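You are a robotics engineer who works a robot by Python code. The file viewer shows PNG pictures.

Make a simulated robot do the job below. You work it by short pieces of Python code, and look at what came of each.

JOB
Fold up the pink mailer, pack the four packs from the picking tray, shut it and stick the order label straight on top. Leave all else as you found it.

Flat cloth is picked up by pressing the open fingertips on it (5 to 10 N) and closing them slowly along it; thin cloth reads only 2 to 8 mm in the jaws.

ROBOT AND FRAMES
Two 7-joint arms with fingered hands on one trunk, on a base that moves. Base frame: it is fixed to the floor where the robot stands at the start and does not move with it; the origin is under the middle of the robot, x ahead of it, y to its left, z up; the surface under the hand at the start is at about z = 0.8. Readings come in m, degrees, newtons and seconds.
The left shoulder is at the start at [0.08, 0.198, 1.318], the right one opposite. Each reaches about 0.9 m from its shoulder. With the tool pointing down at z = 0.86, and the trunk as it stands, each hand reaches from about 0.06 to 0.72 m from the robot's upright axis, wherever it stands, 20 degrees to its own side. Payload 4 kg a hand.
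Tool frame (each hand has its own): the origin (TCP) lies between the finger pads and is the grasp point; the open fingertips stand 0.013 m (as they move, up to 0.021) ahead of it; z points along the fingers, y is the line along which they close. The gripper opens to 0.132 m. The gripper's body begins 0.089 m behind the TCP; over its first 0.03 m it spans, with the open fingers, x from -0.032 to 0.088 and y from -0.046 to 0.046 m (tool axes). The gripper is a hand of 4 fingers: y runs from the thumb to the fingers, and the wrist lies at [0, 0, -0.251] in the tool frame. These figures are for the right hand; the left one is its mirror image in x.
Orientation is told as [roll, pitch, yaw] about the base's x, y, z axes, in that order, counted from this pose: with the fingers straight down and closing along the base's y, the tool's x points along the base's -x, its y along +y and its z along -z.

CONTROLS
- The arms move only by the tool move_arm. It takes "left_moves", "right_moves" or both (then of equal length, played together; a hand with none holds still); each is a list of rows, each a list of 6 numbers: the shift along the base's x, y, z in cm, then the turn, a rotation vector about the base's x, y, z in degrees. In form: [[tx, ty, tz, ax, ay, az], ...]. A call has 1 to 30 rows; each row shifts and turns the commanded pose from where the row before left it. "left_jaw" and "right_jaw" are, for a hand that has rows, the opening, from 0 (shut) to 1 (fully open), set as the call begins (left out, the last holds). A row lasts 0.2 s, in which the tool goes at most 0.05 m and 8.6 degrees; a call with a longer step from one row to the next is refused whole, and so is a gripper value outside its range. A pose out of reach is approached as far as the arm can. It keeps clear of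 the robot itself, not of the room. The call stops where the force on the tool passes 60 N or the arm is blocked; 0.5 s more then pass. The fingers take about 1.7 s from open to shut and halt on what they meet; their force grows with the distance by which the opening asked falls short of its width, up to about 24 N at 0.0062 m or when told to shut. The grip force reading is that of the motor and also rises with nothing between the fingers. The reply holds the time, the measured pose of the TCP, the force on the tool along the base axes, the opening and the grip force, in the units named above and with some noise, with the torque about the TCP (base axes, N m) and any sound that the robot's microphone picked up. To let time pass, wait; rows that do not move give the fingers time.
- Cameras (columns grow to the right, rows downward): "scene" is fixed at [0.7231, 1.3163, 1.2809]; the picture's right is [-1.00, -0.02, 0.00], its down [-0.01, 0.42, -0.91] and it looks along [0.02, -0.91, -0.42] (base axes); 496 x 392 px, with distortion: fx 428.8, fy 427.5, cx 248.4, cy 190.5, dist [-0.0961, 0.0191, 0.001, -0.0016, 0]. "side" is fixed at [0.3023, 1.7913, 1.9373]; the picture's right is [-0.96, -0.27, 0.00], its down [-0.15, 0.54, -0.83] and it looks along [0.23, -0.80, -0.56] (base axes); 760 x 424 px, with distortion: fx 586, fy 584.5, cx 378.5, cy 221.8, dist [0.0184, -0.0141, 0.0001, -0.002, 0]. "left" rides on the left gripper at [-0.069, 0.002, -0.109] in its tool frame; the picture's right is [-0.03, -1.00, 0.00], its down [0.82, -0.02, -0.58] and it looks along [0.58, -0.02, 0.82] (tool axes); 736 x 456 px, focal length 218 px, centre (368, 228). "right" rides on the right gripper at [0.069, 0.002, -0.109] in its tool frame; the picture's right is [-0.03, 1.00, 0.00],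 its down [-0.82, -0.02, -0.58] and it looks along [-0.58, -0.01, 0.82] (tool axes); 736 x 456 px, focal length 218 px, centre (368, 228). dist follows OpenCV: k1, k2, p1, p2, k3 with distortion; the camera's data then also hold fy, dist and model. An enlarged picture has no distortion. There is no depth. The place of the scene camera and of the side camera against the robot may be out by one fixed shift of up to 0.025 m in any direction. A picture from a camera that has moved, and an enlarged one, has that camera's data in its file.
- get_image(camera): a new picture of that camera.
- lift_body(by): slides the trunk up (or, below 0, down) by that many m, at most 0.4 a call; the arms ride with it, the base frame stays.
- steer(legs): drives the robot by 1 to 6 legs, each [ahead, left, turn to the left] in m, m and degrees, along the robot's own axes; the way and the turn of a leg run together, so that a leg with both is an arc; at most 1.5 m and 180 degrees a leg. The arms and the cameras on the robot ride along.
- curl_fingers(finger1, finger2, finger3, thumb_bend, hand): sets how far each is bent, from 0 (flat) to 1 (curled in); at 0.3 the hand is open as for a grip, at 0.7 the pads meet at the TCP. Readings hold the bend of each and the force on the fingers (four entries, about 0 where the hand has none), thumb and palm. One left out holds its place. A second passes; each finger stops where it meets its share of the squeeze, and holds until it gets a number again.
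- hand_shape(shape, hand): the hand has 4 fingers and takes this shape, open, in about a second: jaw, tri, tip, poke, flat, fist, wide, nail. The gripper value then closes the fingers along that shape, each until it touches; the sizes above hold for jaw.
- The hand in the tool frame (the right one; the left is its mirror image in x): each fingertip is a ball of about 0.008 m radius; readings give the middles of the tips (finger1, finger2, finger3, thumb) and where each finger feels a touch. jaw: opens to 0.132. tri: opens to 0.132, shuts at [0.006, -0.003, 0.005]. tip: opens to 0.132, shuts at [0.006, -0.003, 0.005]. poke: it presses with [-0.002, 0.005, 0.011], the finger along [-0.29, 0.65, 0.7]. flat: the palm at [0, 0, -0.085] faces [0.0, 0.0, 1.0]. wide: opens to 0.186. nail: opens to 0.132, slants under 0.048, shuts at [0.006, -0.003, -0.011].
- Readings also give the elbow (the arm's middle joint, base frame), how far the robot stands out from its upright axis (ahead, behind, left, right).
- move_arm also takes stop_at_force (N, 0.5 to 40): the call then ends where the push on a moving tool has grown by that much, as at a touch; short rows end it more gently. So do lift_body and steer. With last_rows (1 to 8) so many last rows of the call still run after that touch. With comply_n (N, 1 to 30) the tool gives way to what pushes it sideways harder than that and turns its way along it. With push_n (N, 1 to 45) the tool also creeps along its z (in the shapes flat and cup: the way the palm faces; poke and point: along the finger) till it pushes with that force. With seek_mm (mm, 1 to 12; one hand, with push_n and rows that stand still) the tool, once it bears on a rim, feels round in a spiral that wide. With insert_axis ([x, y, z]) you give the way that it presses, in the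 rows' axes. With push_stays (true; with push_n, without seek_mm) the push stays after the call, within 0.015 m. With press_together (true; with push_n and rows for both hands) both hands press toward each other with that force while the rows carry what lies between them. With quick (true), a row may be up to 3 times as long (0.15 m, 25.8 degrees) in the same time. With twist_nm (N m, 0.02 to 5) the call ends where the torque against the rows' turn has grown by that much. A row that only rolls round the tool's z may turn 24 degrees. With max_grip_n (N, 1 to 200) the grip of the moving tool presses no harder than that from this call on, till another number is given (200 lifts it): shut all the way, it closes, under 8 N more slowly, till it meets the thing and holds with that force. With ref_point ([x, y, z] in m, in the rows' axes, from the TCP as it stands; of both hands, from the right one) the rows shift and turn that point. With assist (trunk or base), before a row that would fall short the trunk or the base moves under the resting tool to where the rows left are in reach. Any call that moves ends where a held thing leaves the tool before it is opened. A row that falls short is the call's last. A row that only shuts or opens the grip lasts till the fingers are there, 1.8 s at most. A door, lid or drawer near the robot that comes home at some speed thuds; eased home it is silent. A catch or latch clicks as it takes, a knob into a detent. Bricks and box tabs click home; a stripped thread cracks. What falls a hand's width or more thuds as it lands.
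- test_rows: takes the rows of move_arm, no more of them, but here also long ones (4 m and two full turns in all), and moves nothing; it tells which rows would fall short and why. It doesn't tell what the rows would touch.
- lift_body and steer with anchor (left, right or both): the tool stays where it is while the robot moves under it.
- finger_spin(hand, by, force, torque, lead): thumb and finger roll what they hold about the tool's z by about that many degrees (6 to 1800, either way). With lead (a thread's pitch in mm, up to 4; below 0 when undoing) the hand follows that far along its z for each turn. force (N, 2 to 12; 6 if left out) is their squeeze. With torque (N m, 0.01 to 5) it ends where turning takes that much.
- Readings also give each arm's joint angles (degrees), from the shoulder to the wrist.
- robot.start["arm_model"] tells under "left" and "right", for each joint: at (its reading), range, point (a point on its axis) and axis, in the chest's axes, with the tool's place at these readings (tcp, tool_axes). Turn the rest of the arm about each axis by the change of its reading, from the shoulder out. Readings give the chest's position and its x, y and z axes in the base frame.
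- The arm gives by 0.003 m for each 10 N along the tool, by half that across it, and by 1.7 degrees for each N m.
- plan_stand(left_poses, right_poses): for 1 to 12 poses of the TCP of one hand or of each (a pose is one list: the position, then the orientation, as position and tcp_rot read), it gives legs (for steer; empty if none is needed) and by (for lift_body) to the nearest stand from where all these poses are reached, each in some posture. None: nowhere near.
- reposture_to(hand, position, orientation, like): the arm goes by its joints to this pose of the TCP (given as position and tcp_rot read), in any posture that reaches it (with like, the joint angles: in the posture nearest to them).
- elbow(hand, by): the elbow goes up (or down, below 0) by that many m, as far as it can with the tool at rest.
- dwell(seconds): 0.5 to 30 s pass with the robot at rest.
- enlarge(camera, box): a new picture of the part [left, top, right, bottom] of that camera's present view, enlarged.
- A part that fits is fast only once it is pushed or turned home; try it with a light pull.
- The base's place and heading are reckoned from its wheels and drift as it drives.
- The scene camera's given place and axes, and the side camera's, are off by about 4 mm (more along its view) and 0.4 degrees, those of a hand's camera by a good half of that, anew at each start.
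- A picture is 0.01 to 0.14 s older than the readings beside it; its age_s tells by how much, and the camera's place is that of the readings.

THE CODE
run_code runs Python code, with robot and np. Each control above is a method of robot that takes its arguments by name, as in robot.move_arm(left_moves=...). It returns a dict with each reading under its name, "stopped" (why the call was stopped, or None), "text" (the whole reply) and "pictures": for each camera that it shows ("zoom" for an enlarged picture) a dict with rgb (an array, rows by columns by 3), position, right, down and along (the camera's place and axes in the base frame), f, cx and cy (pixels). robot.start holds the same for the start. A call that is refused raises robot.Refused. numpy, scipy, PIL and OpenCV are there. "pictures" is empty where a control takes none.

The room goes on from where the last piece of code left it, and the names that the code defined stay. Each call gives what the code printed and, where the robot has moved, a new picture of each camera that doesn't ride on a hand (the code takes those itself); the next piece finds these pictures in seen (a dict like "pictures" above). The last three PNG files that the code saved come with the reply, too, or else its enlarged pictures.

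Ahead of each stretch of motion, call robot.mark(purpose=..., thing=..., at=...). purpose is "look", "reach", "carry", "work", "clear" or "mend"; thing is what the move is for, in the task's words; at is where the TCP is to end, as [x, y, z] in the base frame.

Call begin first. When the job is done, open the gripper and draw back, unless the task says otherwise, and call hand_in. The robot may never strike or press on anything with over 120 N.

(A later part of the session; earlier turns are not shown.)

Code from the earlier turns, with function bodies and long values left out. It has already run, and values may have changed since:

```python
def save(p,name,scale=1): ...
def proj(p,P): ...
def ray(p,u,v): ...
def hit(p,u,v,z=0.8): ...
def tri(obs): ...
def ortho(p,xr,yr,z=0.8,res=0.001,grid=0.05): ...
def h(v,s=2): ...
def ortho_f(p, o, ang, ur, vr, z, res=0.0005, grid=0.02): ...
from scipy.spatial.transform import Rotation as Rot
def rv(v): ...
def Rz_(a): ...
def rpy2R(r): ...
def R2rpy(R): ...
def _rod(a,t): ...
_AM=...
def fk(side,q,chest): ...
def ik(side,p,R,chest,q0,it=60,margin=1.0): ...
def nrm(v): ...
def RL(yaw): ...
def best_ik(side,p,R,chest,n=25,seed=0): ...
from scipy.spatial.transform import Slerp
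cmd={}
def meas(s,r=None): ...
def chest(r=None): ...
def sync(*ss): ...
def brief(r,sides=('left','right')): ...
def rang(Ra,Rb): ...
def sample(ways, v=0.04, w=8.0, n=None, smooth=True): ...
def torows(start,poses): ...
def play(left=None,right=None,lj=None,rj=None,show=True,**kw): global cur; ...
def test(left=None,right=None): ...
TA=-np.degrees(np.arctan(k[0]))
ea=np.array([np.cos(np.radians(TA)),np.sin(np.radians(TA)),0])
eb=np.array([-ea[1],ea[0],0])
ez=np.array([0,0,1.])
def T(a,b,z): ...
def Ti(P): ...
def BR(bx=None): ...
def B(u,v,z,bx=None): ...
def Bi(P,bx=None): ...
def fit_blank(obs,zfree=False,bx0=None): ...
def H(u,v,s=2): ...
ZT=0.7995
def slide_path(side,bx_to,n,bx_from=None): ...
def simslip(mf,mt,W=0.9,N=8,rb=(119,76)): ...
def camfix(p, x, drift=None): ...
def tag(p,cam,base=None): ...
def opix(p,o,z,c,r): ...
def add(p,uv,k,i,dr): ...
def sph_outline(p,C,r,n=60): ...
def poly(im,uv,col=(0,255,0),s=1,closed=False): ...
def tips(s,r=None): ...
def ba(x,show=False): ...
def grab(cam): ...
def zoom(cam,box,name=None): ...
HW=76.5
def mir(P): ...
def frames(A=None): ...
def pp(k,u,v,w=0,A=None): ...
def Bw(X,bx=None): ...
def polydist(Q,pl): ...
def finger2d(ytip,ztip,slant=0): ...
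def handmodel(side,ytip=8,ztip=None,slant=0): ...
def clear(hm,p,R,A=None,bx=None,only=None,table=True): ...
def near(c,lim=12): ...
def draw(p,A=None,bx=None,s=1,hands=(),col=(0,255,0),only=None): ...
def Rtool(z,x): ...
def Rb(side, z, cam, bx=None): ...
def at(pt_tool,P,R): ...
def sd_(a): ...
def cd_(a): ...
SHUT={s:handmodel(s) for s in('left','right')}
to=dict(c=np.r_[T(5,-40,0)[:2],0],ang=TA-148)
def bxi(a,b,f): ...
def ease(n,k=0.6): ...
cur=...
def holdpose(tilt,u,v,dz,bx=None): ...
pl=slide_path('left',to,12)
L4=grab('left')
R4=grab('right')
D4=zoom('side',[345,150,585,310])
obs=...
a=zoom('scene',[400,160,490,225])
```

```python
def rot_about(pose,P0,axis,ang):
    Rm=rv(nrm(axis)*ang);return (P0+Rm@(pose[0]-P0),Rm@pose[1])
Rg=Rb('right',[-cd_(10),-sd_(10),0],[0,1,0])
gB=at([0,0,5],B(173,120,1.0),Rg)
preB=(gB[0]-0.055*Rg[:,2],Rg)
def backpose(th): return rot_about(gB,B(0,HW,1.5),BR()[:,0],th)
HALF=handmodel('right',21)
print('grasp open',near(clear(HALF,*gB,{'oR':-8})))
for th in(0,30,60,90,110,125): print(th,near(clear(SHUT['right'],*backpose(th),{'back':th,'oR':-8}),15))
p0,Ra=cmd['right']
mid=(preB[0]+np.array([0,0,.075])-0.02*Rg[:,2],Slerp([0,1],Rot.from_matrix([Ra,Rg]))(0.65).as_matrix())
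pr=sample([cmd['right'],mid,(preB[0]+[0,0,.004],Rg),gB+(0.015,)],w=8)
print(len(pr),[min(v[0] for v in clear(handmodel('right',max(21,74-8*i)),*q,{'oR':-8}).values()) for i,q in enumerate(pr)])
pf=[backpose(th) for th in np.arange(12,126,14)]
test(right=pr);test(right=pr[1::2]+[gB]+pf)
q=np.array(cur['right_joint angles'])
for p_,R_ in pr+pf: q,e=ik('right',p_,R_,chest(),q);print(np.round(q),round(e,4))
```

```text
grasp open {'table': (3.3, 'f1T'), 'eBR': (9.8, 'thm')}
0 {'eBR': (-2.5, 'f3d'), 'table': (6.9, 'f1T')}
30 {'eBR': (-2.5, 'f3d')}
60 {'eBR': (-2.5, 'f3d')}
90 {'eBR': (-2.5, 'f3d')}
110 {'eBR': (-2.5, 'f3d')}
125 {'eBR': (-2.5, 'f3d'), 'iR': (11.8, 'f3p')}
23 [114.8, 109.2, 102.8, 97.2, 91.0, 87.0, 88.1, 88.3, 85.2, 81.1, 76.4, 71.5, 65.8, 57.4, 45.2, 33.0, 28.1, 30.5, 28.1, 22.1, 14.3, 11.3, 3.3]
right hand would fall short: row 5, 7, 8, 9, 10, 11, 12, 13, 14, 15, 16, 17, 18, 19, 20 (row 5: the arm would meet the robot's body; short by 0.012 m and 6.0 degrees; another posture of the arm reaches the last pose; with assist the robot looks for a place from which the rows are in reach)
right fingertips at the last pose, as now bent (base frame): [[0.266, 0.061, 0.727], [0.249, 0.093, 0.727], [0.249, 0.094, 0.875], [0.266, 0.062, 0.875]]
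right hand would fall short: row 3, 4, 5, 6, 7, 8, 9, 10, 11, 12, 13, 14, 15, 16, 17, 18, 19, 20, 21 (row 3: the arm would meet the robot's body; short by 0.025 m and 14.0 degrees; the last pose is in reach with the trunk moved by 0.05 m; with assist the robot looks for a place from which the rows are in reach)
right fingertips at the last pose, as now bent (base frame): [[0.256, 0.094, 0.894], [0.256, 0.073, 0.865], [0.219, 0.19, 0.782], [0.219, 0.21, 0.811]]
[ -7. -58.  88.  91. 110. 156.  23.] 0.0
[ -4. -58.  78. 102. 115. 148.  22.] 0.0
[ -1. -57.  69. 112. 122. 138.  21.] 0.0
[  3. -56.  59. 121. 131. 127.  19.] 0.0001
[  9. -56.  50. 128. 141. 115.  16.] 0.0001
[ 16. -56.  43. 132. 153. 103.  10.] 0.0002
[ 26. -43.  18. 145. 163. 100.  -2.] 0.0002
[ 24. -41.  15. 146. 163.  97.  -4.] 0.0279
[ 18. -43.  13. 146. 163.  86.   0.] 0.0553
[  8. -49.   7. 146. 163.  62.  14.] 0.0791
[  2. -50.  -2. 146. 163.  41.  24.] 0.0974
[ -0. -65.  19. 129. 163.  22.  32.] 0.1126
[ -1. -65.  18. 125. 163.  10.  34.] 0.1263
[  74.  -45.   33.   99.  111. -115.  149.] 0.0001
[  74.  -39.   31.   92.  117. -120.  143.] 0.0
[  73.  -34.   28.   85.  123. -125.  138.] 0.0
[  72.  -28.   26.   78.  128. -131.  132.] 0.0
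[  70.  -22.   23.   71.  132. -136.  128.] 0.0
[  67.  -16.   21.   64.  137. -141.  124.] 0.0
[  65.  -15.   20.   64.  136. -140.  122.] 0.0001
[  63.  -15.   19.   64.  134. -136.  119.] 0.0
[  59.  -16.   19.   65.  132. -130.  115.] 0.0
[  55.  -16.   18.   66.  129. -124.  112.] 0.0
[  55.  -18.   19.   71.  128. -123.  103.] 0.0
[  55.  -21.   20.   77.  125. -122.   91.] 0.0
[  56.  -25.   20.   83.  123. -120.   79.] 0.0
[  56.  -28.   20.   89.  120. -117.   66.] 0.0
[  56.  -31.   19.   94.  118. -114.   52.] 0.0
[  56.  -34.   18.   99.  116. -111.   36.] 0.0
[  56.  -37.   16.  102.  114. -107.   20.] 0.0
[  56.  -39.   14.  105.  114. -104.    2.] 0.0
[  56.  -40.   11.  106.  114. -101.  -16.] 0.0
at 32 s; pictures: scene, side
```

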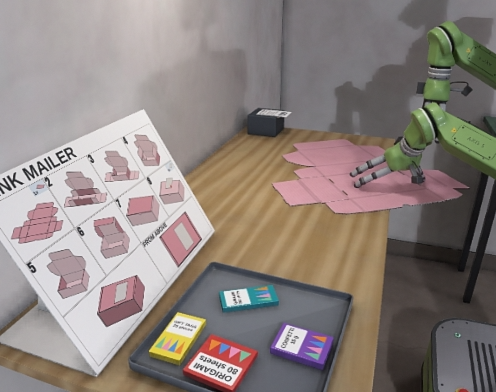

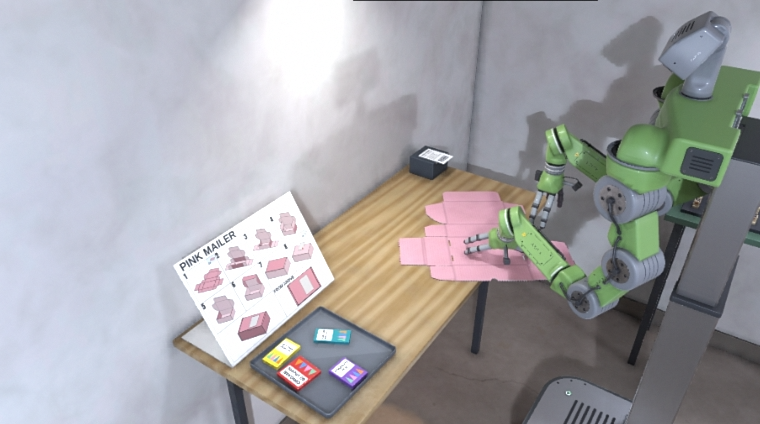

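```python
def P6(q): return [float(x) for x in np.r_[q[0],R2rpy(q[1])]]
rp=[P6((preB[0]+[0,0,.06],Rg)),P6(preB)]+[P6(backpose(t)) for t in(0,30,60,90,110,125)]
print(robot.plan_stand(right_poses=rp)['text'])
print(robot.plan_stand(right_poses=rp,left_poses=[P6(cmd['left'])])['text'])
for t in (0,60,90,120):
    print(t,robot.plan_stand(right_poses=[P6(backpose(t))])['text'])
    o=best_ik('right',*backpose(t),chest(),n=30)
    for m,q in [z for z in o if z[1][5]<0][:4]: print('  ',round(m),np.round(q),np.round(Ti(fk('right',q,chest())[2][2])),np.round(Ti(fk('right',q,chest())[2][3])))
print(Ti(chest()[0]))
```

```text
legs: [[0.075, -0.075, 0.0]]
by: 0.0
legs: [[0.075, -0.075, 0.0]]
by: 0.0
0 legs: []
by: -0.1
   36 [  55.  -24.   39.   49.  128. -124.  107.] [-398. -132.  320.] [-355. -196.  167.]
   35 [  55.  -19.   24.   62.  129. -124.  111.] [-390. -145.  314.] [-360. -188.  151.]
   27 [  55.   -8.    1.   78.  130. -124.  114.] [-373. -170.  307.] [-364. -181.  136.]
   22 [  55.  -30.   61.   24.  126. -122.   98.] [-406. -120.  327.] [-340. -218.  203.]
60 legs: []
by: 0.0
   32 [  56.  -22.    6.  100.  120. -116.   62.] [-395. -137.  318.] [-402. -126.  147.]
   29 [  56.  -37.   36.   80.  119. -115.   57.] [-416. -105.  340.] [-398. -132.  171.]
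   28 [  56.  -20.    2.  102.  120. -116.   62.] [-392. -141.  316.] [-402. -126.  145.]
   26 [  56.  -40.   41.   77.  118. -115.   56.] [-419. -100.  344.] [-397. -133.  177.]
90 legs: []
by: 0.0
   32 [  56.  -30.    6.  107.  115. -109.   28.] [-406. -119.  328.] [-426.  -90.  160.]
   32 [  56.  -34.   14.  103.  115. -109.   28.] [-412. -111.  334.] [-425.  -90.  164.]
   29 [  56.  -37.   19.   99.  115. -109.   27.] [-416. -105.  339.] [-425.  -91.  168.]
   24 [  56.  -42.   28.   94.  115. -108.   25.] [-422.  -96.  348.] [-424.  -93.  176.]
120 legs: []
by: 0.1
   30 [  56.  -36.    4.  110.  114. -102.  -10.] [-414. -107.  337.] [-446.  -59.  176.]
   30 [  56.  -36.    4.  110.  114. -102.  -10.] [-414. -107.  338.] [-446.  -59.  176.]
   30 [  56.  -36.    4.  110.  114. -102.  -10.] [-414. -107.  337.] [-446.  -59.  175.]
   28 [  56.  -38.    8.  108.  114. -102.  -10.] [-416. -104.  340.] [-445.  -59.  177.]
[-436.8694   10.0246  473.4   ]
at 32 s; pictures: scene, side
```

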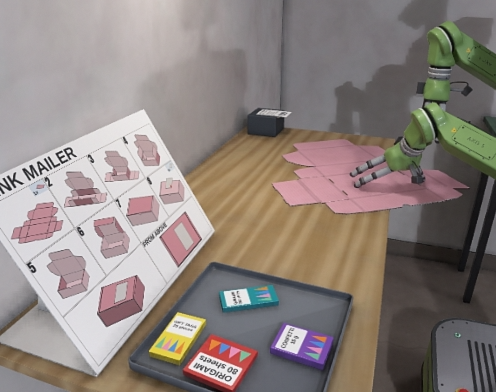

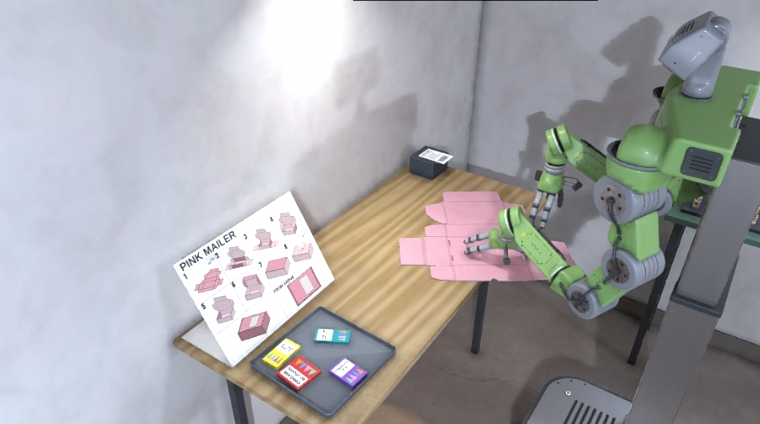

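```python
Rf=Rb('left',[0,1,0],[-1,0,0])
gF=at([0,0,5],B(45,-132,1.0),Rf)
def frontpose(th): return rot_about(gF,B(0,-HW,1.5),-BR()[:,0],th)
sq=dict(c=np.r_[T(55,-20,0)[:2],0],ang=TA-90)
def chk(da,db,dz):
    sh=-(ea*da+eb*db+ez*dz);s=''
    LP=[cmd['left']]+[frontpose(t) for t in(0,50,90,115)]+[(B(-40,-76,55,sq),Rb('left',[0,0,-1],[-1,0,0],sq))]
    RP=[preB]+[backpose(t) for t in(0,60,90,120)]+[(B(175,90,45,sq),Rb('right',[-1,0,-1],[1,0,0],sq)),(B(175,-90,45,sq),Rb('right',[-1,0,-1],[1,0,0],sq)),(B(265,-55,-25,sq),Rb('right',[-1,.5,-.45],[0,0,-1],sq)),(B(80,0,30,sq),Rb('right',[0,0,-1],[1,0,0],sq))]
    for key,PP in(('left_poses',LP),('right_poses',RP)):
        for q in PP:
            r=robot.plan_stand(**{key:[P6((q[0]+sh,q[1]))]});s+='.' if (r.get('legs')==[] and r.get('by')==0) else 'X'
        s+=' '
    return s
for da in(-.06,-.1,-.13):
    for db in(0,-.04):
        print(da,db,[chk(da,db,dz) for dz in(0,-.05)])
```

```text
-0.06 0 ['....X. XX..XX.X. ', '....X. X...XX.X. ']
-0.06 -0.04 ['.X..X. XX.XXX.XX ', '....X. ...XXX.X. ']
-0.1 0 ['.X..X. XX...XXXX ', '....X. XX...X.XX ']
-0.1 -0.04 ['.X..X. XX...X.XX ', '....X. .X..XX.XX ']
-0.13 0 ['.X..XX XX...XXXX ', '....X. XX...XXXX ']
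-0.13 -0.04 ['.X..X. XX...XXXX ', '....X. XX...X.XX ']
at 32 s; pictures: scene, side
```

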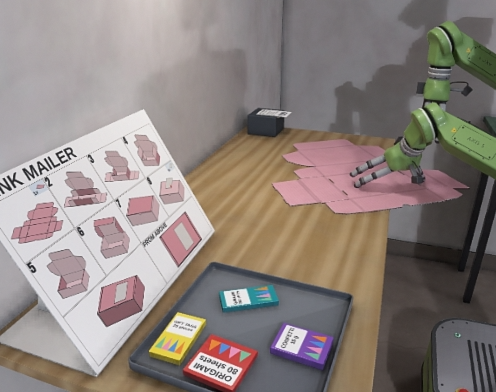

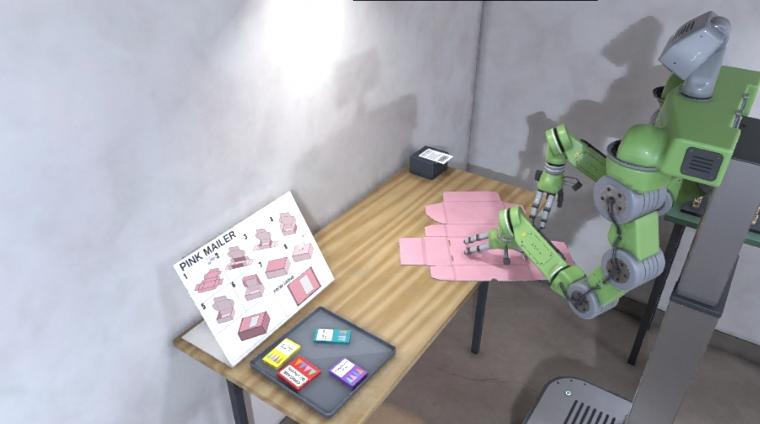

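```python
def sols(side,p,R,ch,branch=-1):
    rng=_AM[side]['rng'];out=[]
    W=ch[1].T@(p-0.2515*R[:,2]-ch[0]);m=1 if side=='left' else -1
    j1=np.degrees(np.arctan2(m*W[1]-0.1975,W[0]-0.0784))
    for j2,j3,j4 in((-45,70,70),(-20,10,90),(0,40,50),(20,-10,90),(40,10,20),(-10,70,20)):
        for j5,j7 in((60,-90*m),(100,90*m),(20,0)):
            q,e=ik(side,p,R,ch,[j1,j2,j3,j4,j5,100*branch,j7],it=30)
            if e>1e-3 or q[5]*branch<0: continue
            pts=(fk(side,q,ch)[2]-ch[0])@ch[1]
            body=min(np.hypot(max(0,pts[k][0]+0.10),max(0,abs(pts[k][1])-0.08))-0.085 for k in(2,3))
            out.append((min((q-rng[:,0]).min(),(rng[:,1]-q).min(),body*1000),q))
    out.sort(key=lambda a:-a[0]);return out
def score(side,pose,ch):
    o=sols(side,pose[0],pose[1],ch);return int(o[0][0]) if o else -99
def chest_at(a,b,z,hd=0): return (T(a,b,0)*[1,1,0]+[0,0,z],Rz_(TA+hd))
LP=[cmd['left']]+[frontpose(t) for t in(0,50,90,115)]+[(B(-40,-76,55,sq),Rb('left',[0,0,-1],[-1,0,0],sq))]
RP=[preB]+[backpose(t) for t in(0,60,90,120)]+[(B(175,90,45,sq),Rb('right',[-1,0,-1],[1,0,0],sq)),(B(175,-90,45,sq),Rb('right',[-1,0,-1],[1,0,0],sq)),(B(265,-55,-25,sq),Rb('right',[-1,.5,-.45],[0,0,-1],sq)),(B(80,0,30,sq),Rb('right',[0,0,-1],[1,0,0],sq))]
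for a_,b_,z_ in((-437,10,1.275),(-500,-20,1.275),(-500,-20,1.22),(-540,-20,1.22),(-500,-60,1.24)):
    ch=chest_at(a_,b_,z_);print(a_,b_,z_,[score('left',q,ch) for q in LP],[score('right',q,ch) for q in RP])
```

```text
-437 10 1.275 [44, 25, 9, 20, 8, 20] [24, 36, 38, 30, 13, 28, 16, 25, 29]
-500 -20 1.275 [51, 35, 18, 18, 12, 25] [37, 39, 37, 32, 1, 15, 25, 18, 37]
-500 -20 1.22 [48, 37, 12, 8, 2, 16] [34, 40, 40, 24, -10, 30, 15, 33, 28]
-540 -20 1.22 [48, 37, 12, 14, 6, 20] [38, 41, 40, 36, 22, -99, 22, 28, 31]
-500 -60 1.24 [47, 36, 16, 10, 3, 18] [37, 38, 37, 10, 0, 29, 22, 27, 33]
at 32 s; pictures: none, as the robot has not moved
```

```python
for a_,b_,z_ in((-515,10,1.275),(-515,10,1.25),(-530,10,1.25)):
    ch=chest_at(a_,b_,z_);print(a_,b_,z_,[score('left',q,ch) for q in LP],[score('right',q,ch) for q in RP])
ch=chest_at(-520,10,1.275)
for t in(0,50,90,115): print(t,[(int(m),np.round(q)) for m,q in sols('left',*frontpose(t),ch)[:2]])
upB=(preB[0]+[0,0,.03],Rg)
qR=sols('right',*upB,ch)[0][1];print(qR)
q0=np.array(cur['right_joint angles'])
for f in np.linspace(0,1,9):
    P,R,pts,_=fk('right',q0+(qR-q0)*f,ch);print(np.round(Ti(P)),np.round(Ti(pts[5])),np.round(Ti(pts[3])),near(clear(handmodel('right',74),P,R),60))
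```

```text
-515 10 1.275 [54, 36, 16, 19, 14, 29] [36, 36, 43, 37, 25, -99, 23, 14, 37]
-515 10 1.25 [50, 34, 13, 18, 10, 25] [35, 39, 40, 35, 20, -99, 20, 22, 34]
-530 10 1.25 [52, 35, 13, 19, 12, 27] [35, 39, 43, 37, 29, -99, 21, 20, 34]
0 [(37, array([ 13., -28.,  35.,  58., 124., -84.,  87.])), (36, array([ 13., -29.,  38.,  55., 124., -84.,  86.]))]
50 [(16, array([ -7., -45.,  72.,  73.,  55., -87., 155.])), (15, array([ -7., -43.,  68.,  77.,  56., -88., 157.]))]
90 [(18, array([ -26.,   -2.,   57.,   54.,   56., -142., -153.])), (18, array([ -26.,    0.,   52.,   59.,   58., -145., -151.]))]
115 [(15, array([ -33.,   35.,   37.,   17.,   50., -148., -145.])), (12, array([ -33.,   35.,   39.,   14.,   48., -146., -146.]))]
[  53.5582  -18.4055   46.5494   38.4534  127.8939 -120.6457  107.6718]
[-168. -151.  136.] [-168. -151.  387.] [-452. -190.  277.] {}
[-116. -293.  114.] [-149. -188.  340.] [-447. -188.  262.] {}
[ -58. -400.  127.] [-139. -229.  292.] [-440. -188.  248.] {}
[   2. -459.  151.] [-136. -272.  245.] [-432. -191.  235.] {}
[  53. -469.  165.] [-143. -314.  199.] [-425. -195.  223.] {}
[  79. -439.  160.] [-158. -355.  153.] [-418. -202.  212.] {}
[  68. -385.  133.] [-182. -392.  110.] [-412. -211.  202.] {'table': (46.4, 'f1m'), 'dR': (46.9, 'f2m')}
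[  17. -324.   88.] [-213. -424.   69.] [-408. -222.  193.] {'table': (3.1, 'f1m'), 'dR': (4.4, 'f1T'), 'eBR': (50.4, 'f2d'), 'lid': (58.9, 'f2T')}
[ -70. -272.   31.] [-249. -449.   31.] [-407. -235.  185.] {'iR': (45.1, 'f2p'), 'table': (47.5, 'f1T'), 'eBR': (48.0, 'f1T'), 'sR': (55.4, 'f2T'), 'oR': (56.3, 'f2T')}
at 32 s; pictures: none, as the robot has not moved
```

```python
upB=(preB[0]+[0,0,.085],Rg)
qR=sols('right',*upB,ch)[0][1];print(qR)
robot.mark(purpose='reach',thing='pink mailer',at=[float(x) for x in gB[0]])
cur=robot.steer(legs=[[-0.083,0,0]],anchor='left');sync();brief(cur);print(cur['robot x, y, heading'],cur['chest position'])
q0=np.array(cur['right_joint angles'])
cl=[min(v[0] for v in clear(handmodel('right',74),*fk('right',q0+(qR-q0)*f,chest())[:2]).values()) for f in np.linspace(0,1,12)];print(cl)
if min(cl)>30:
    try:
        cur=robot.reposture_to(hand='right',position=P6(upB)[:3],orientation=P6(upB)[3:],like=[float(x) for x in qR]);sync('right');brief(cur)
    except robot.Refused as e: print('refused',e)
R5=grab('right');save(draw(R5,{'oR':-8},s=2),'a.png')
```

```text
[  53.5566  -27.3181   57.2092   45.2935  129.4229 -121.28    116.6923]
t=34.5 stopped=None
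 left p=[0.3534, 0.2365, 0.8075] rot=[-0.4, 35.0, 104.4] F=[-0.1, 1.8, 12.5] M=[0.46, -0.44, 0.09] gap=0.185 fingerF=[4.1, 0.0, 0.0, 0.0, 8.6, 0.1] q=[-19, -4, 31, 78, 48, -91, -101]
 right p=[0.1475, 0.1918, 0.932] rot=[0.0, 0.0, -17.9] F=[0.6, 0.0, 0.6] M=[-0.01, 0.0, -0.03] gap=0.132 fingerF=[0.0, 0.0, 0.0, 0.1, 0.0, 0.0] q=[-8, -58, 96, 80, 107, 163, 25]
  left_touch: [[-0.0222, 0.1014, -0.0082], None, None, [-0.0218, -0.1073, -0.0106]]
[-0.1402, 0.4544, -18.0] [-0.1389, 0.4546, 1.2716]
[116.6, 77.7, 86.2, 93.1, 100.0, 120.8, 133.4, 133.0, 118.9, 90.0, 51.0, 32.8]
t=41.3 stopped=None
 left p=[0.354, 0.2351, 0.8078] rot=[-0.7, 35.1, 104.4] F=[-0.8, 0.1, 4.2] M=[0.11, 0.01, 0.0] gap=0.184 fingerF=[2.1, 0.0, 0.0, 0.0, 2.0, 0.0] q=[-19, -1, 24, 83, 48, -92, -100]
 right p=[0.2061, 0.0504, 0.8841] rot=[-90.0, -0.2, 117.3] F=[-0.4, 0.1, -0.2] M=[0.0, 0.0, -0.01] gap=0.132 fingerF=[0.0, 0.0, 0.0, 0.1, 0.1, 0.0] q=[53, -26, 52, 51, 130, -121, 119]
  left_touch: [[-0.0226, 0.1028, -0.0077], None, None, [-0.023, -0.1038, -0.0089]]
at 41 s; pictures: scene, side, a.png
```

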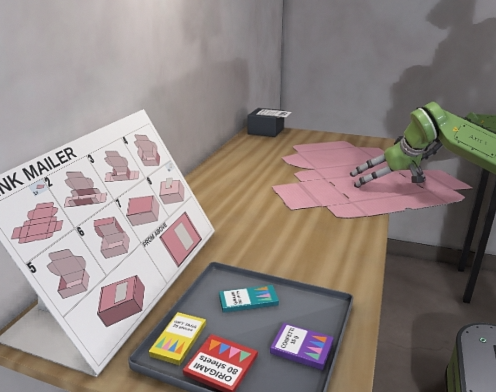

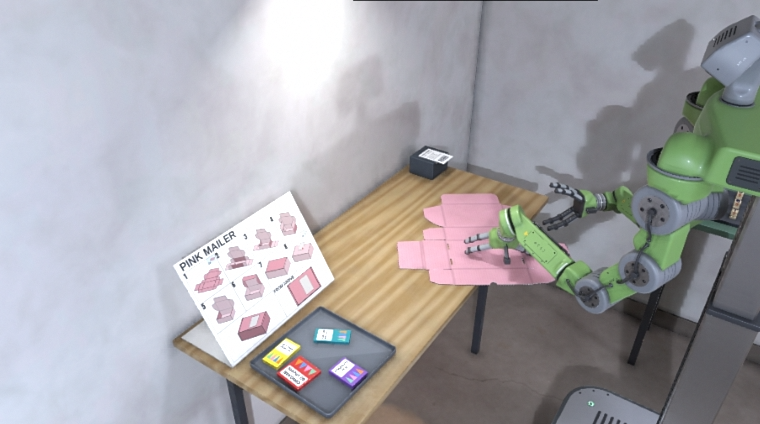

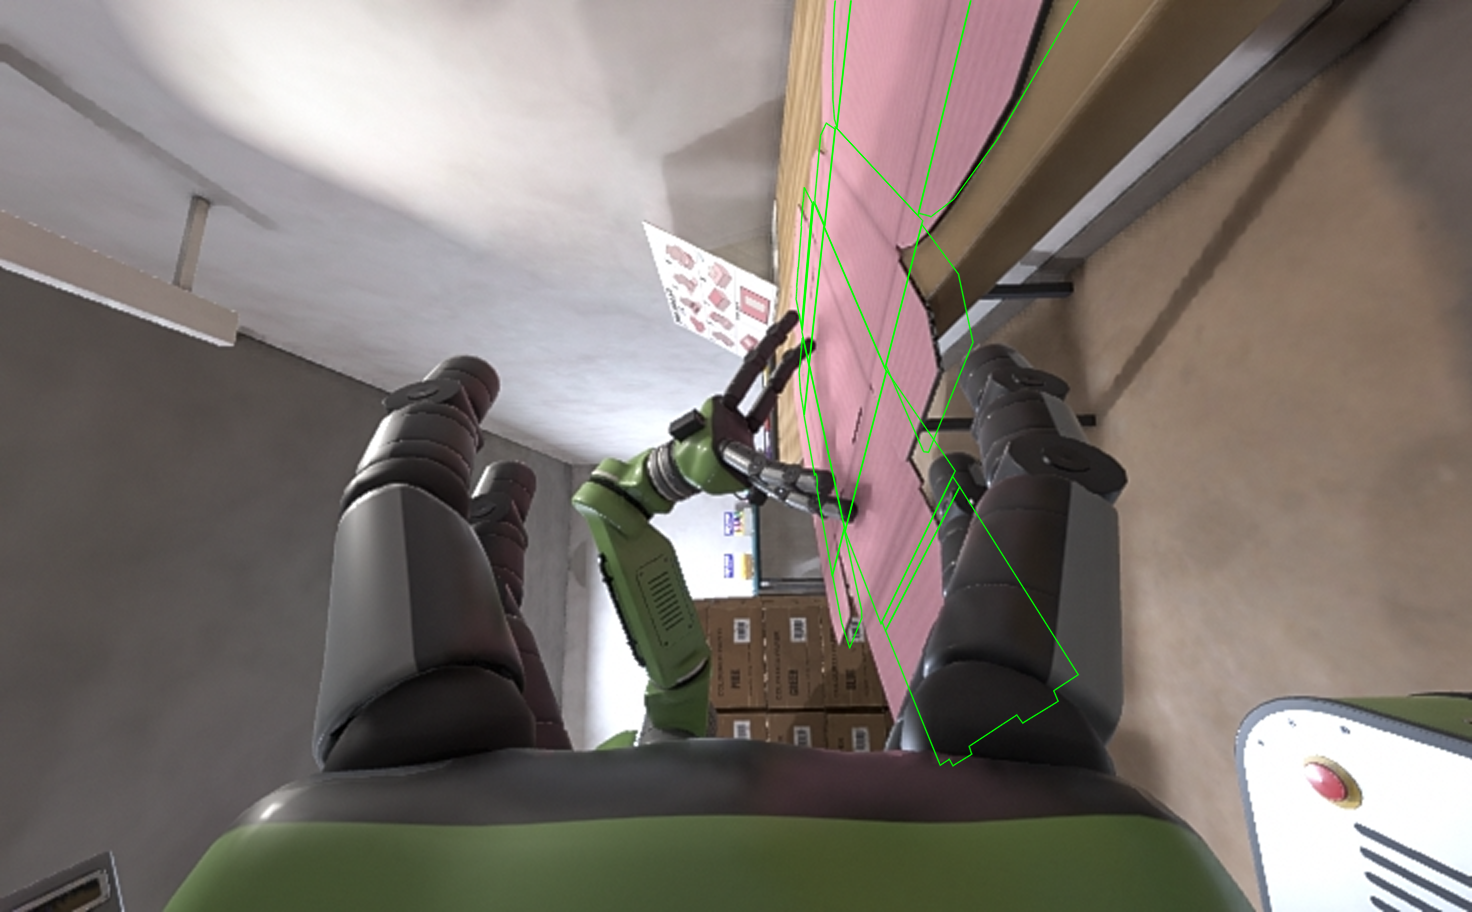

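```python
D5=zoom('side',[385,170,585,295]);L5=grab('left');S5=zoom('scene',[265,130,480,230])
save(np.vstack([draw(D5,{'oR':-4},s=1.5,hands=('left','right'),only=['none']),draw(S5,s=2.3,hands=('left',),only=['none'])[150:750,:1140]]),'a.png')
save(L5,'b.png',2)
```

```text
at 41 s; pictures: a.png, b.png
```

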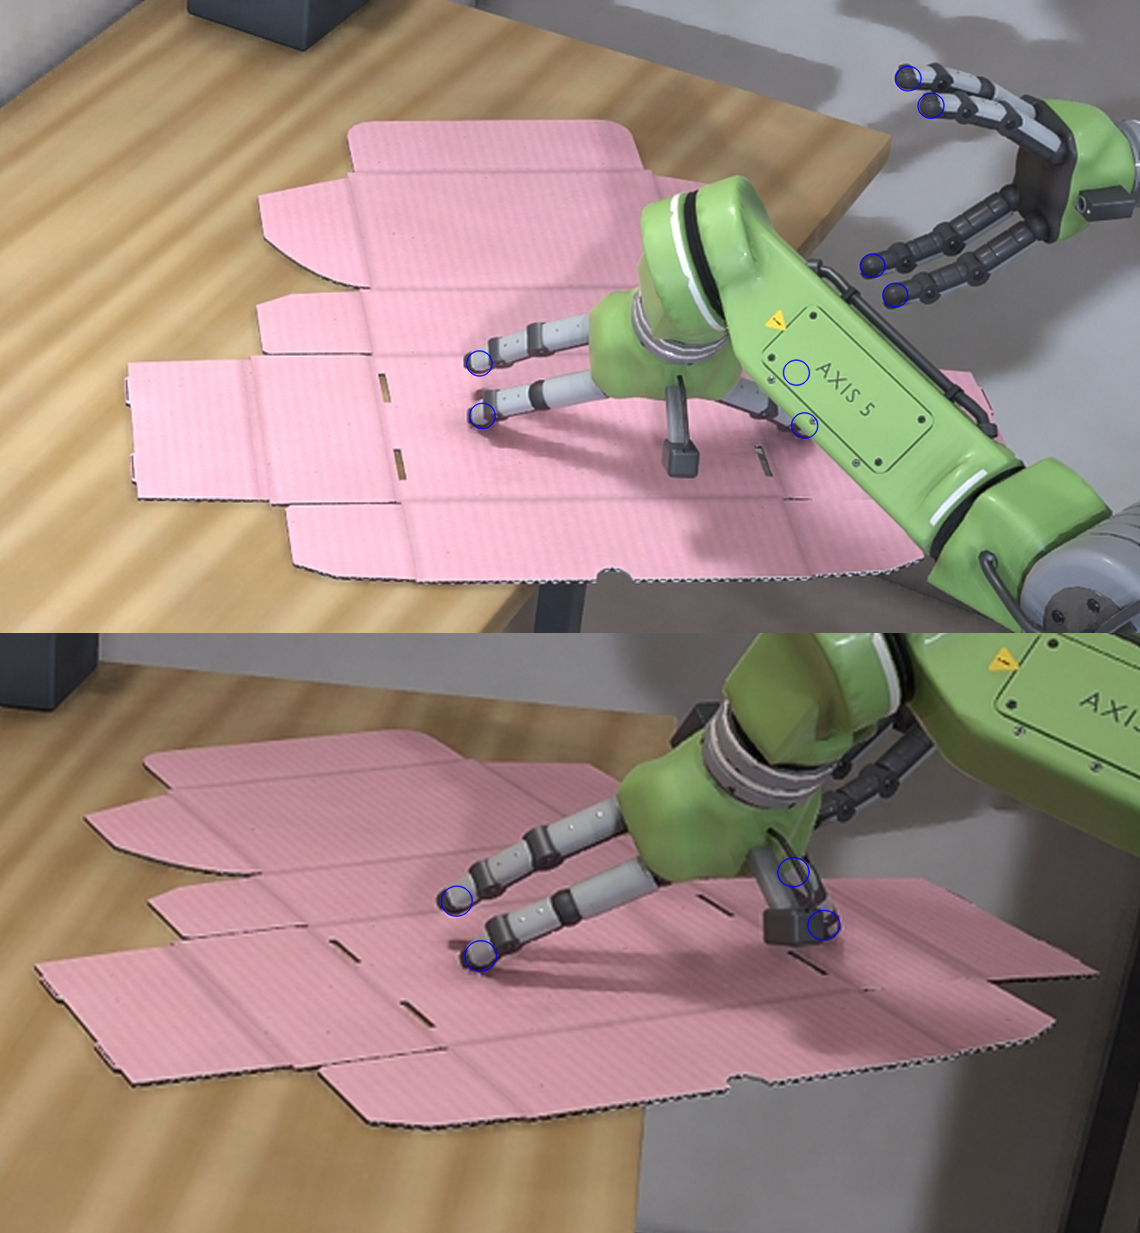

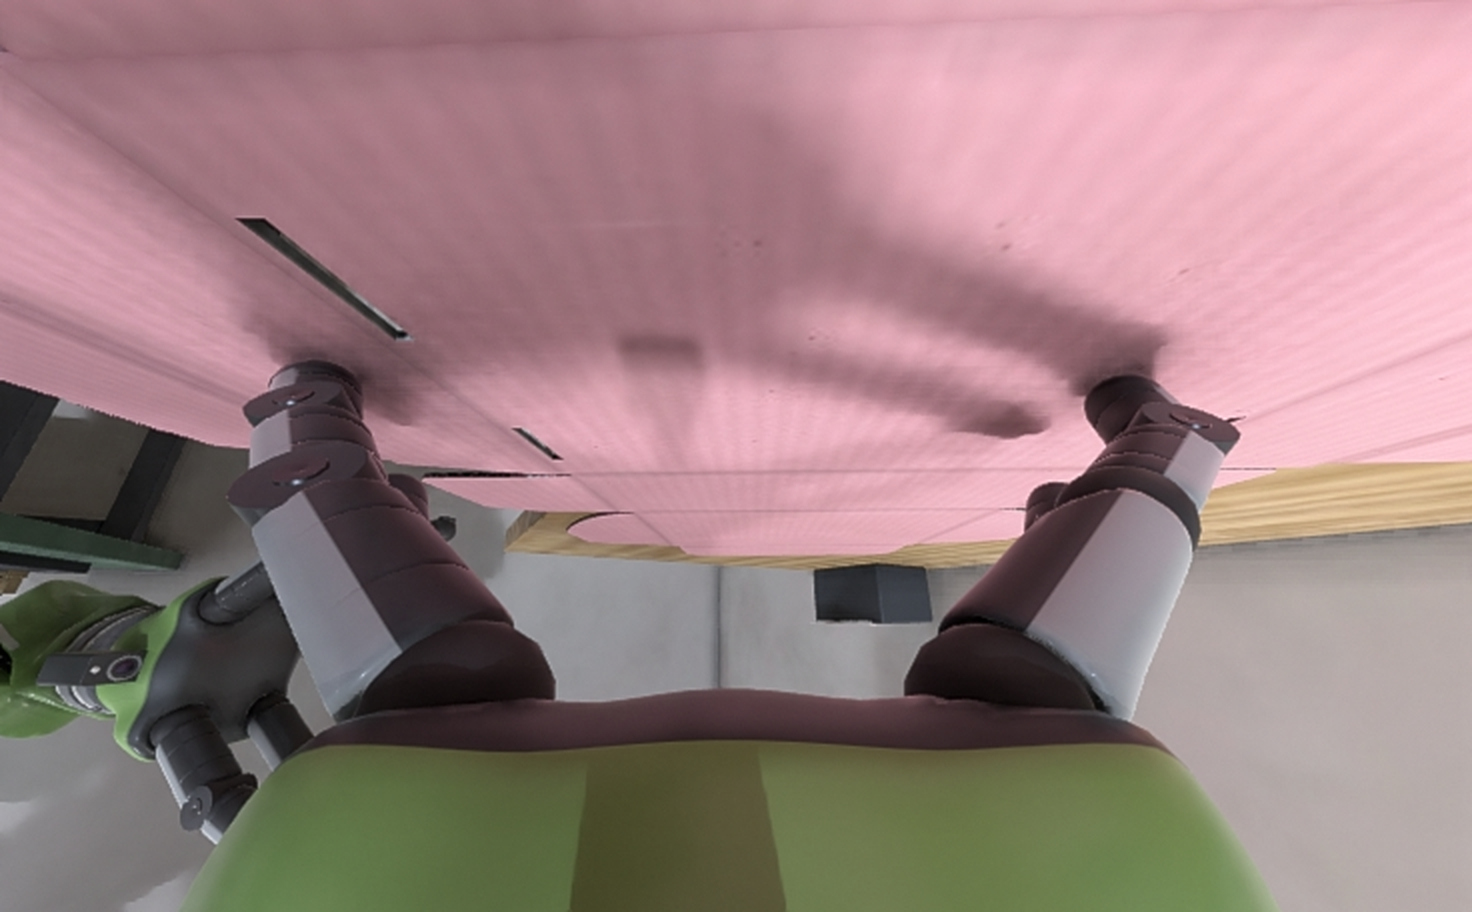

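```python
obs=[(D5,H(384,387,1.5),(-114.6,40.5,3)),(D5,H(400,464,1.5),(-114.6,-40.5,3)),(D5,H(764,461,1.5),(114.6,-40.5,3)),(D5,H(128,362,1.5),(-279.6,70.6,3)),(D5,H(138,495,1.5),(-279.6,-70.6,3)),(D5,H(258,195,1.5),(-177.5,273.3,3)),(D5,H(614,569,1.5),(0,-143.2,3))]
b1=fit_blank(obs)
obs2=[(R5,H(900,247),(111,153,3)),(R5,H(857,425),(114.6,40.5,3)),(R5,H(940,368),(190,136,3)),(L5,H(251,218),(114.6,-56,3)),(L5,H(403,338),(114.6,-24.8,3)),(L5,H(519,429),(114.6,24.8,3)),(L5,H(555,458),(114.6,56,3))]
b2=fit_blank(obs2,True)
BX=fit_blank(obs+obs2[:3])
print([np.round(Bi(t),1) for t in tips('left')])
print('edge',[np.round(Ti(hit(R5,*H(u,v),ZT)),1) for u,v in [(1165,0),(1050,160),(925,298)]],np.round(Ti(hit(D5,*H(891,135,1.5),ZT))),np.round(Ti(hit(D5,*H(528,585,1.5),ZT))))
Rg=Rb('right',[-cd_(10),-sd_(10),0],[0,1,0])
for u_ in(173,168,164): print(u_,near(clear(HALF,*at([0,0,5],B(u_,120,1.0),Rg),{'oR':-6})))
save(draw(R5,{'oR':-6},s=2)[100:700,650:1250],'a.png')
```

```text
fit [   0.3904    0.2646 -162.3226    0.    ] table [ 42.3048 -12.4627] rel ang -144.99044166348705 res [ 0.4  0.2 -0.2 -0.   0.4 -0.5  0.2  0.4  0.3  1.1  0.5  0.  -1.4 -1. ]
fit [   0.3929    0.2648 -162.5855    0.2828] table [ 44.5888 -11.5748] rel ang -145.25341589792444 res [-0.8  0.8  1.5  0.   0.7  0.2 -0.3  0.   0.6  0.5 -0.7 -0.4  1.2  0.7]
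fit [   0.3907    0.2644 -162.2275    0.    ] table [ 42.6547 -12.5524] rel ang -144.89540802414967 res [ 0.1  0.2 -0.4 -0.1  0.1 -0.8 -0.2  0.6  0.2  1.2 -0.2  0.1 -1.5 -1.2
 -0.1  0.9  2.1  0.7  2.   0.2]
[array([145.9, -11.5,   8. ]), array([145. ,  18.9,  27.3]), array([-56.7,  30.1,  29.1]), array([-57.7,  -1.1,  10.6])]
edge [array([   2.1, -328.2,    0. ]), array([  -1.5, -295.6,    0. ]), array([   4.8, -216.5,    0. ])] [   2. -471.   -0.] [ -4. 144.  -0.]
173 {'table': (5.5, 'f1T'), 'eBR': (9.8, 'thm')}
168 {'table': (1.5, 'f1T'), 'eBR': (9.5, 'f3m')}
164 {'table': (-1.8, 'f1T'), 'eBR': (9.5, 'thm')}
at 41 s; pictures: a.png
```

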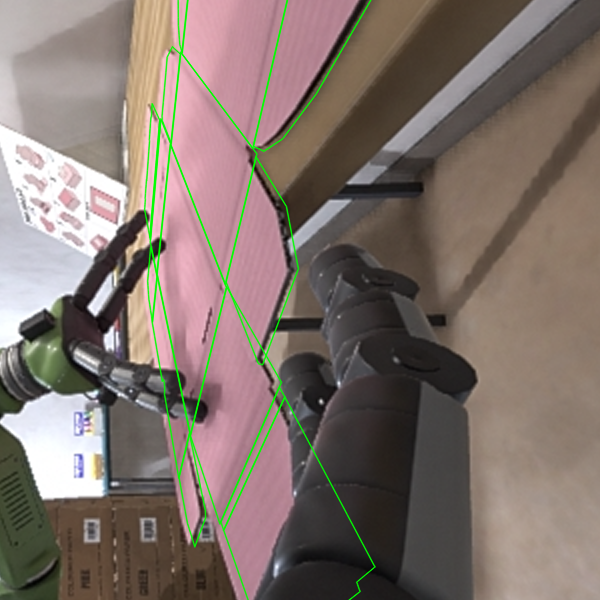

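```python
BX=dict(c=np.array([0.3918,0.2646,0]),ang=-162.4)
Rg=Rb('right',[-cd_(10),-sd_(10),0],[0,1,0])
gB=at([0,0,5],B(173,120,1.0),Rg);preB=(gB[0]-0.05*Rg[:,2],Rg)
sync()
pl=sample([cmd['left'],(cmd['left'][0]+[0,0,.009],cmd['left'][1],0.006),holdpose(35,-2,-12,8)+(0.018,),holdpose(35,-2,-12,-3.5)+(0.003,)])
pr=sample([cmd['right'],(preB[0]+[0,0,.05],Rg,0.01),(preB[0]+[0,0,.003],Rg,0.02),gB+(0.012,)])
print(len(pl),len(pr))
yt=lambda i:max(21,74-7.7*max(0,i-1))
print([min(v[0] for v in clear(handmodel('right',yt(i)),*q).values()) for i,q in enumerate(pr)])
test(left=pl,right=pr)
```

```text
8 11
[36.6, 29.7, 21.9, 17.8, 19.9, 30.9, 31.3, 23.5, 13.8, 11.1, 5.2]
every row is in reach
left fingertips at the last pose, as now bent (base frame): [[0.293, 0.245, 0.807], [0.304, 0.217, 0.827], [0.496, 0.278, 0.824], [0.487, 0.307, 0.805]]
right fingertips at the last pose, as now bent (base frame): [[0.271, 0.082, 0.728], [0.255, 0.114, 0.728], [0.254, 0.114, 0.876], [0.271, 0.082, 0.876]]
at 41 s; pictures: scene, side
```

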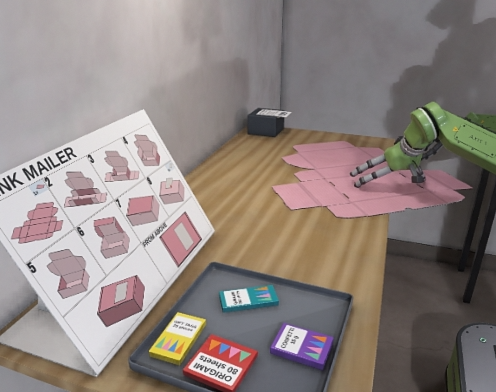

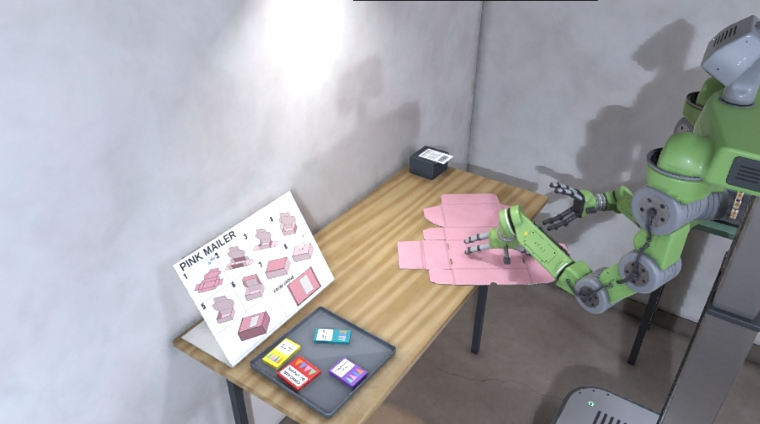

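```python
robot.mark(purpose='reach',thing='pink mailer',at=[float(x) for x in gB[0]])
play(left=pl,right=pr,rj=0.2)
print([np.round(Bi(t),1) for t in tips('left')]);print([np.round(Bi(t),1) for t in tips('right')],cur['right_fingertips'])
R6=grab('right');D6=zoom('side',[385,170,585,295])
save(np.vstack([draw(R6,hands=('right',)),draw(D6)[:,:736]]),'a.png')
```

```text
t=44.0 stopped=None
 left p=[0.3983, 0.2546, 0.809] rot=[0.4, 34.8, 107.4] F=[-1.8, 0.7, 7.0] M=[0.17, -0.1, 0.03] gap=0.185 fingerF=[2.7, 0.0, 0.0, 0.0, 3.7, 0.0] q=[-14, 4, 22, 79, 50, -93, -102]
 right p=[0.2604, 0.0977, 0.8003] rot=[-89.8, 0.2, 117.9] F=[0.7, 0.1, -0.3] M=[-0.01, -0.02, 0.01] gap=0.027 fingerF=[0.0, 0.0, 0.0, 0.0, 0.0, 0.0] q=[40, -16, 40, 39, 125, -105, 95]
  left_touch: [[-0.0214, 0.1032, -0.0083], None, None, [-0.0214, -0.1049, -0.0101]]
  left joints allow a turn about the tool's z of: [70.0, -290.0]
  right joints allow a turn about the tool's z of: [90.0, -270.0]
  err left [ 1.5 -0.9  2.8] mm 0.5 deg
  err right [ 1.6  2.1 -0.2] mm 0.4 deg
[array([ 99.2, -12. ,  10.5]), array([97.4, 18.3, 30.1]), array([-104.6,   20.6,   28.7]), array([-106.2,  -10.9,   10.8])]
[array([167. , 136.2, -20.2]), array([174.3, 100.5, -20.4]), array([173.9, 101. ,  21.7]), array([167. , 135.3,  22.4])] [[0.0181, 0.021, 0.0056], [-0.0184, 0.0211, 0.0048], [-0.0177, -0.021, 0.005], [0.0173, -0.0216, 0.0057]]
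at 44 s; pictures: scene, side, a.png
```

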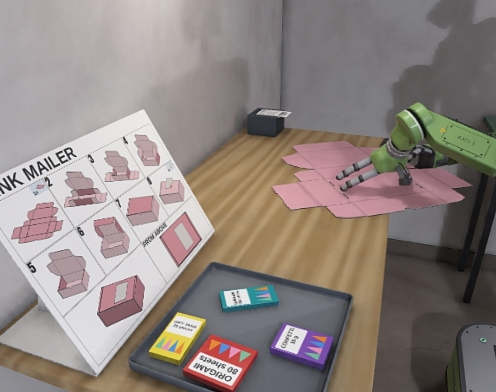

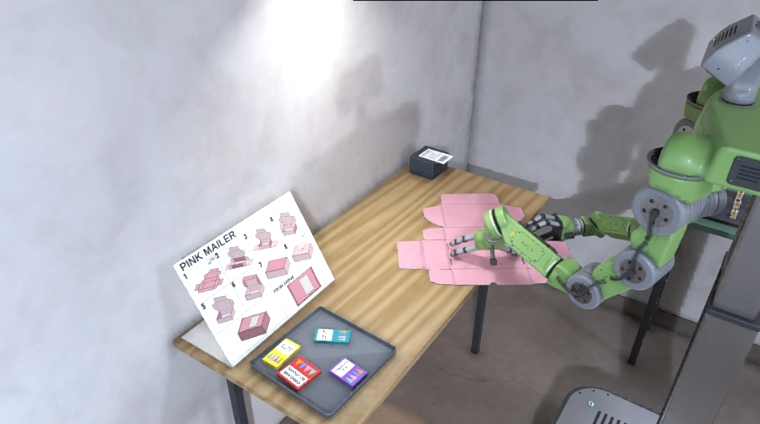

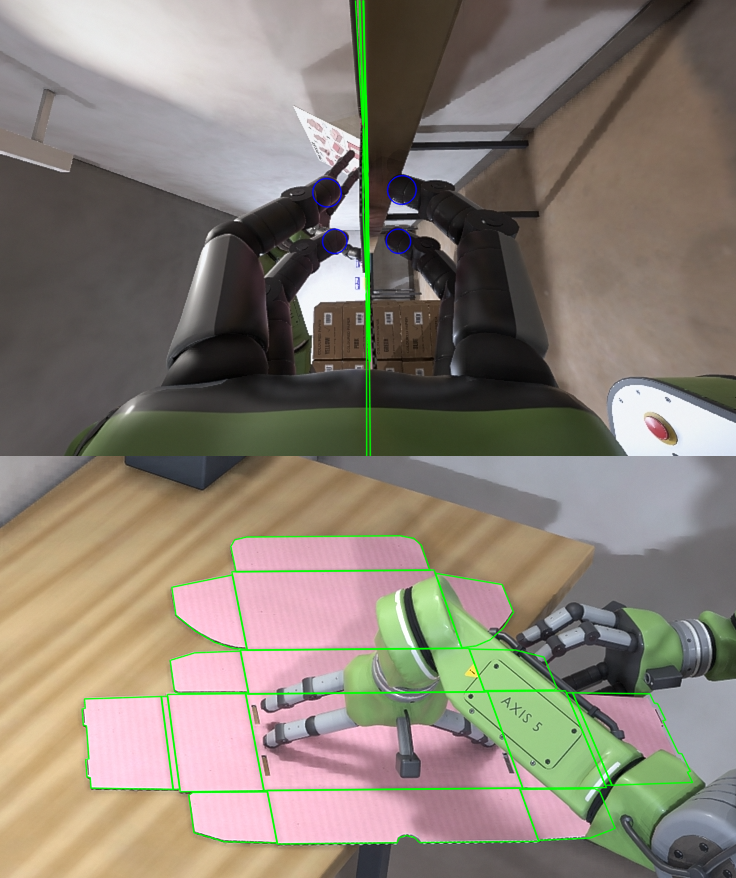

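```python
robot.mark(purpose='work',thing='pink mailer',at=[float(x) for x in backpose(90)[0]])
lp=[(cmd['left'][0]-[0,0,.00125*i],cmd['left'][1]) for i in(1,2)]
play(left=lp+[lp[-1]],right=[cmd['right']]*3,rj=0.0)
F0=(np.array(cur['right_wrist_force']),np.array(cur['right_moment']))
gB=meas('right');offR=(gB[0]-cmd['right'][0]);cmd['right']=gB
LOG=[]
def crease_moment(side,P0,ax,r=None):
    r=r or cur;P,_=meas(side,r);return float((np.array(r[side+'_moment'])+np.cross(P-P0,r[side+'_wrist_force']))@ax)
play(right=[backpose(35*f) for f in ease(7,0.4)])
print('M',crease_moment('right',B(0,HW,1.5),BR()[:,0]),'F box',BR().T@cur['right_wrist_force'],cur['left_wrist_force'])
S7=zoom('scene',[255,70,496,230]);D7=zoom('side',[385,150,605,295])
save(np.vstack([np.pad(draw(S7,{'back':35},s=1.5),((0,0),(0,16),(0,0))),draw(D7,{'back':35})]),'a.png')
```

```text
t=45.8 stopped=None
 left p=[0.3976, 0.2549, 0.8078] rot=[0.2, 34.8, 107.6] F=[-2.9, 1.4, 9.7] M=[0.31, -0.1, 0.05] gap=0.185 fingerF=[4.0, 0.0, 0.1, 0.0, 6.0, 0.0] q=[-14, 4, 22, 79, 50, -93, -102]
 right p=[0.2604, 0.0978, 0.8004] rot=[-89.8, 0.3, 117.9] F=[1.8, 1.8, 0.0] M=[-0.03, 0.02, 0.02] gap=0.001 fingerF=[20.8, 21.8, 20.9, 0.0, 21.9, 0.0] q=[40, -16, 40, 38, 124, -104, 95]
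  left_touch: [[-0.0221, 0.1021, -0.008], None, None, [-0.023, -0.1069, -0.0096]]
  right_touch: [[0.0177, 0.0009, 0.0038], [-0.0178, 0.0017, 0.005], [-0.0181, -0.0022, 0.0045], [0.0185, -0.0024, 0.004]]
  left joints allow a turn about the tool's z of: [70.0, -280.0]
  right joints allow a turn about the tool's z of: [90.0, -270.0]
  err left [ 0.8 -0.6  4.1] mm 0.4 deg
  err right [ 1.6  2.2 -0.1] mm 0.5 deg
t=47.7 stopped=None
 right p=[0.2579, 0.1035, 0.8255] rot=[-82.7, 33.8, 119.8] F=[3.1, 2.4, -3.6] M=[0.26, 0.16, -0.07] gap=0.001 fingerF=[24.7, 20.0, 25.5, 0.1, 17.3, 0.0] q=[40, -27, 45, 55, 116, -98, 70]
  left_touch: [[-0.0226, 0.1022, -0.0085], None, None, [-0.022, -0.1069, -0.0094]]
  right_touch: [[0.0195, 0.0018, 0.0046], [-0.0177, -0.0002, 0.0043], [-0.0191, -0.0041, 0.0057], [0.0187, -0.0016, 0.0027]]
  right joints allow a turn about the tool's z of: [110.0, -240.0]
  err right [-0.3 -1.3  0.5] mm 0.9 deg
M -0.39478421563836164 F box [-3.6806 -1.3503 -3.6   ] [-3.8, 0.5, 10.8]
at 48 s; pictures: scene, side, a.png
```

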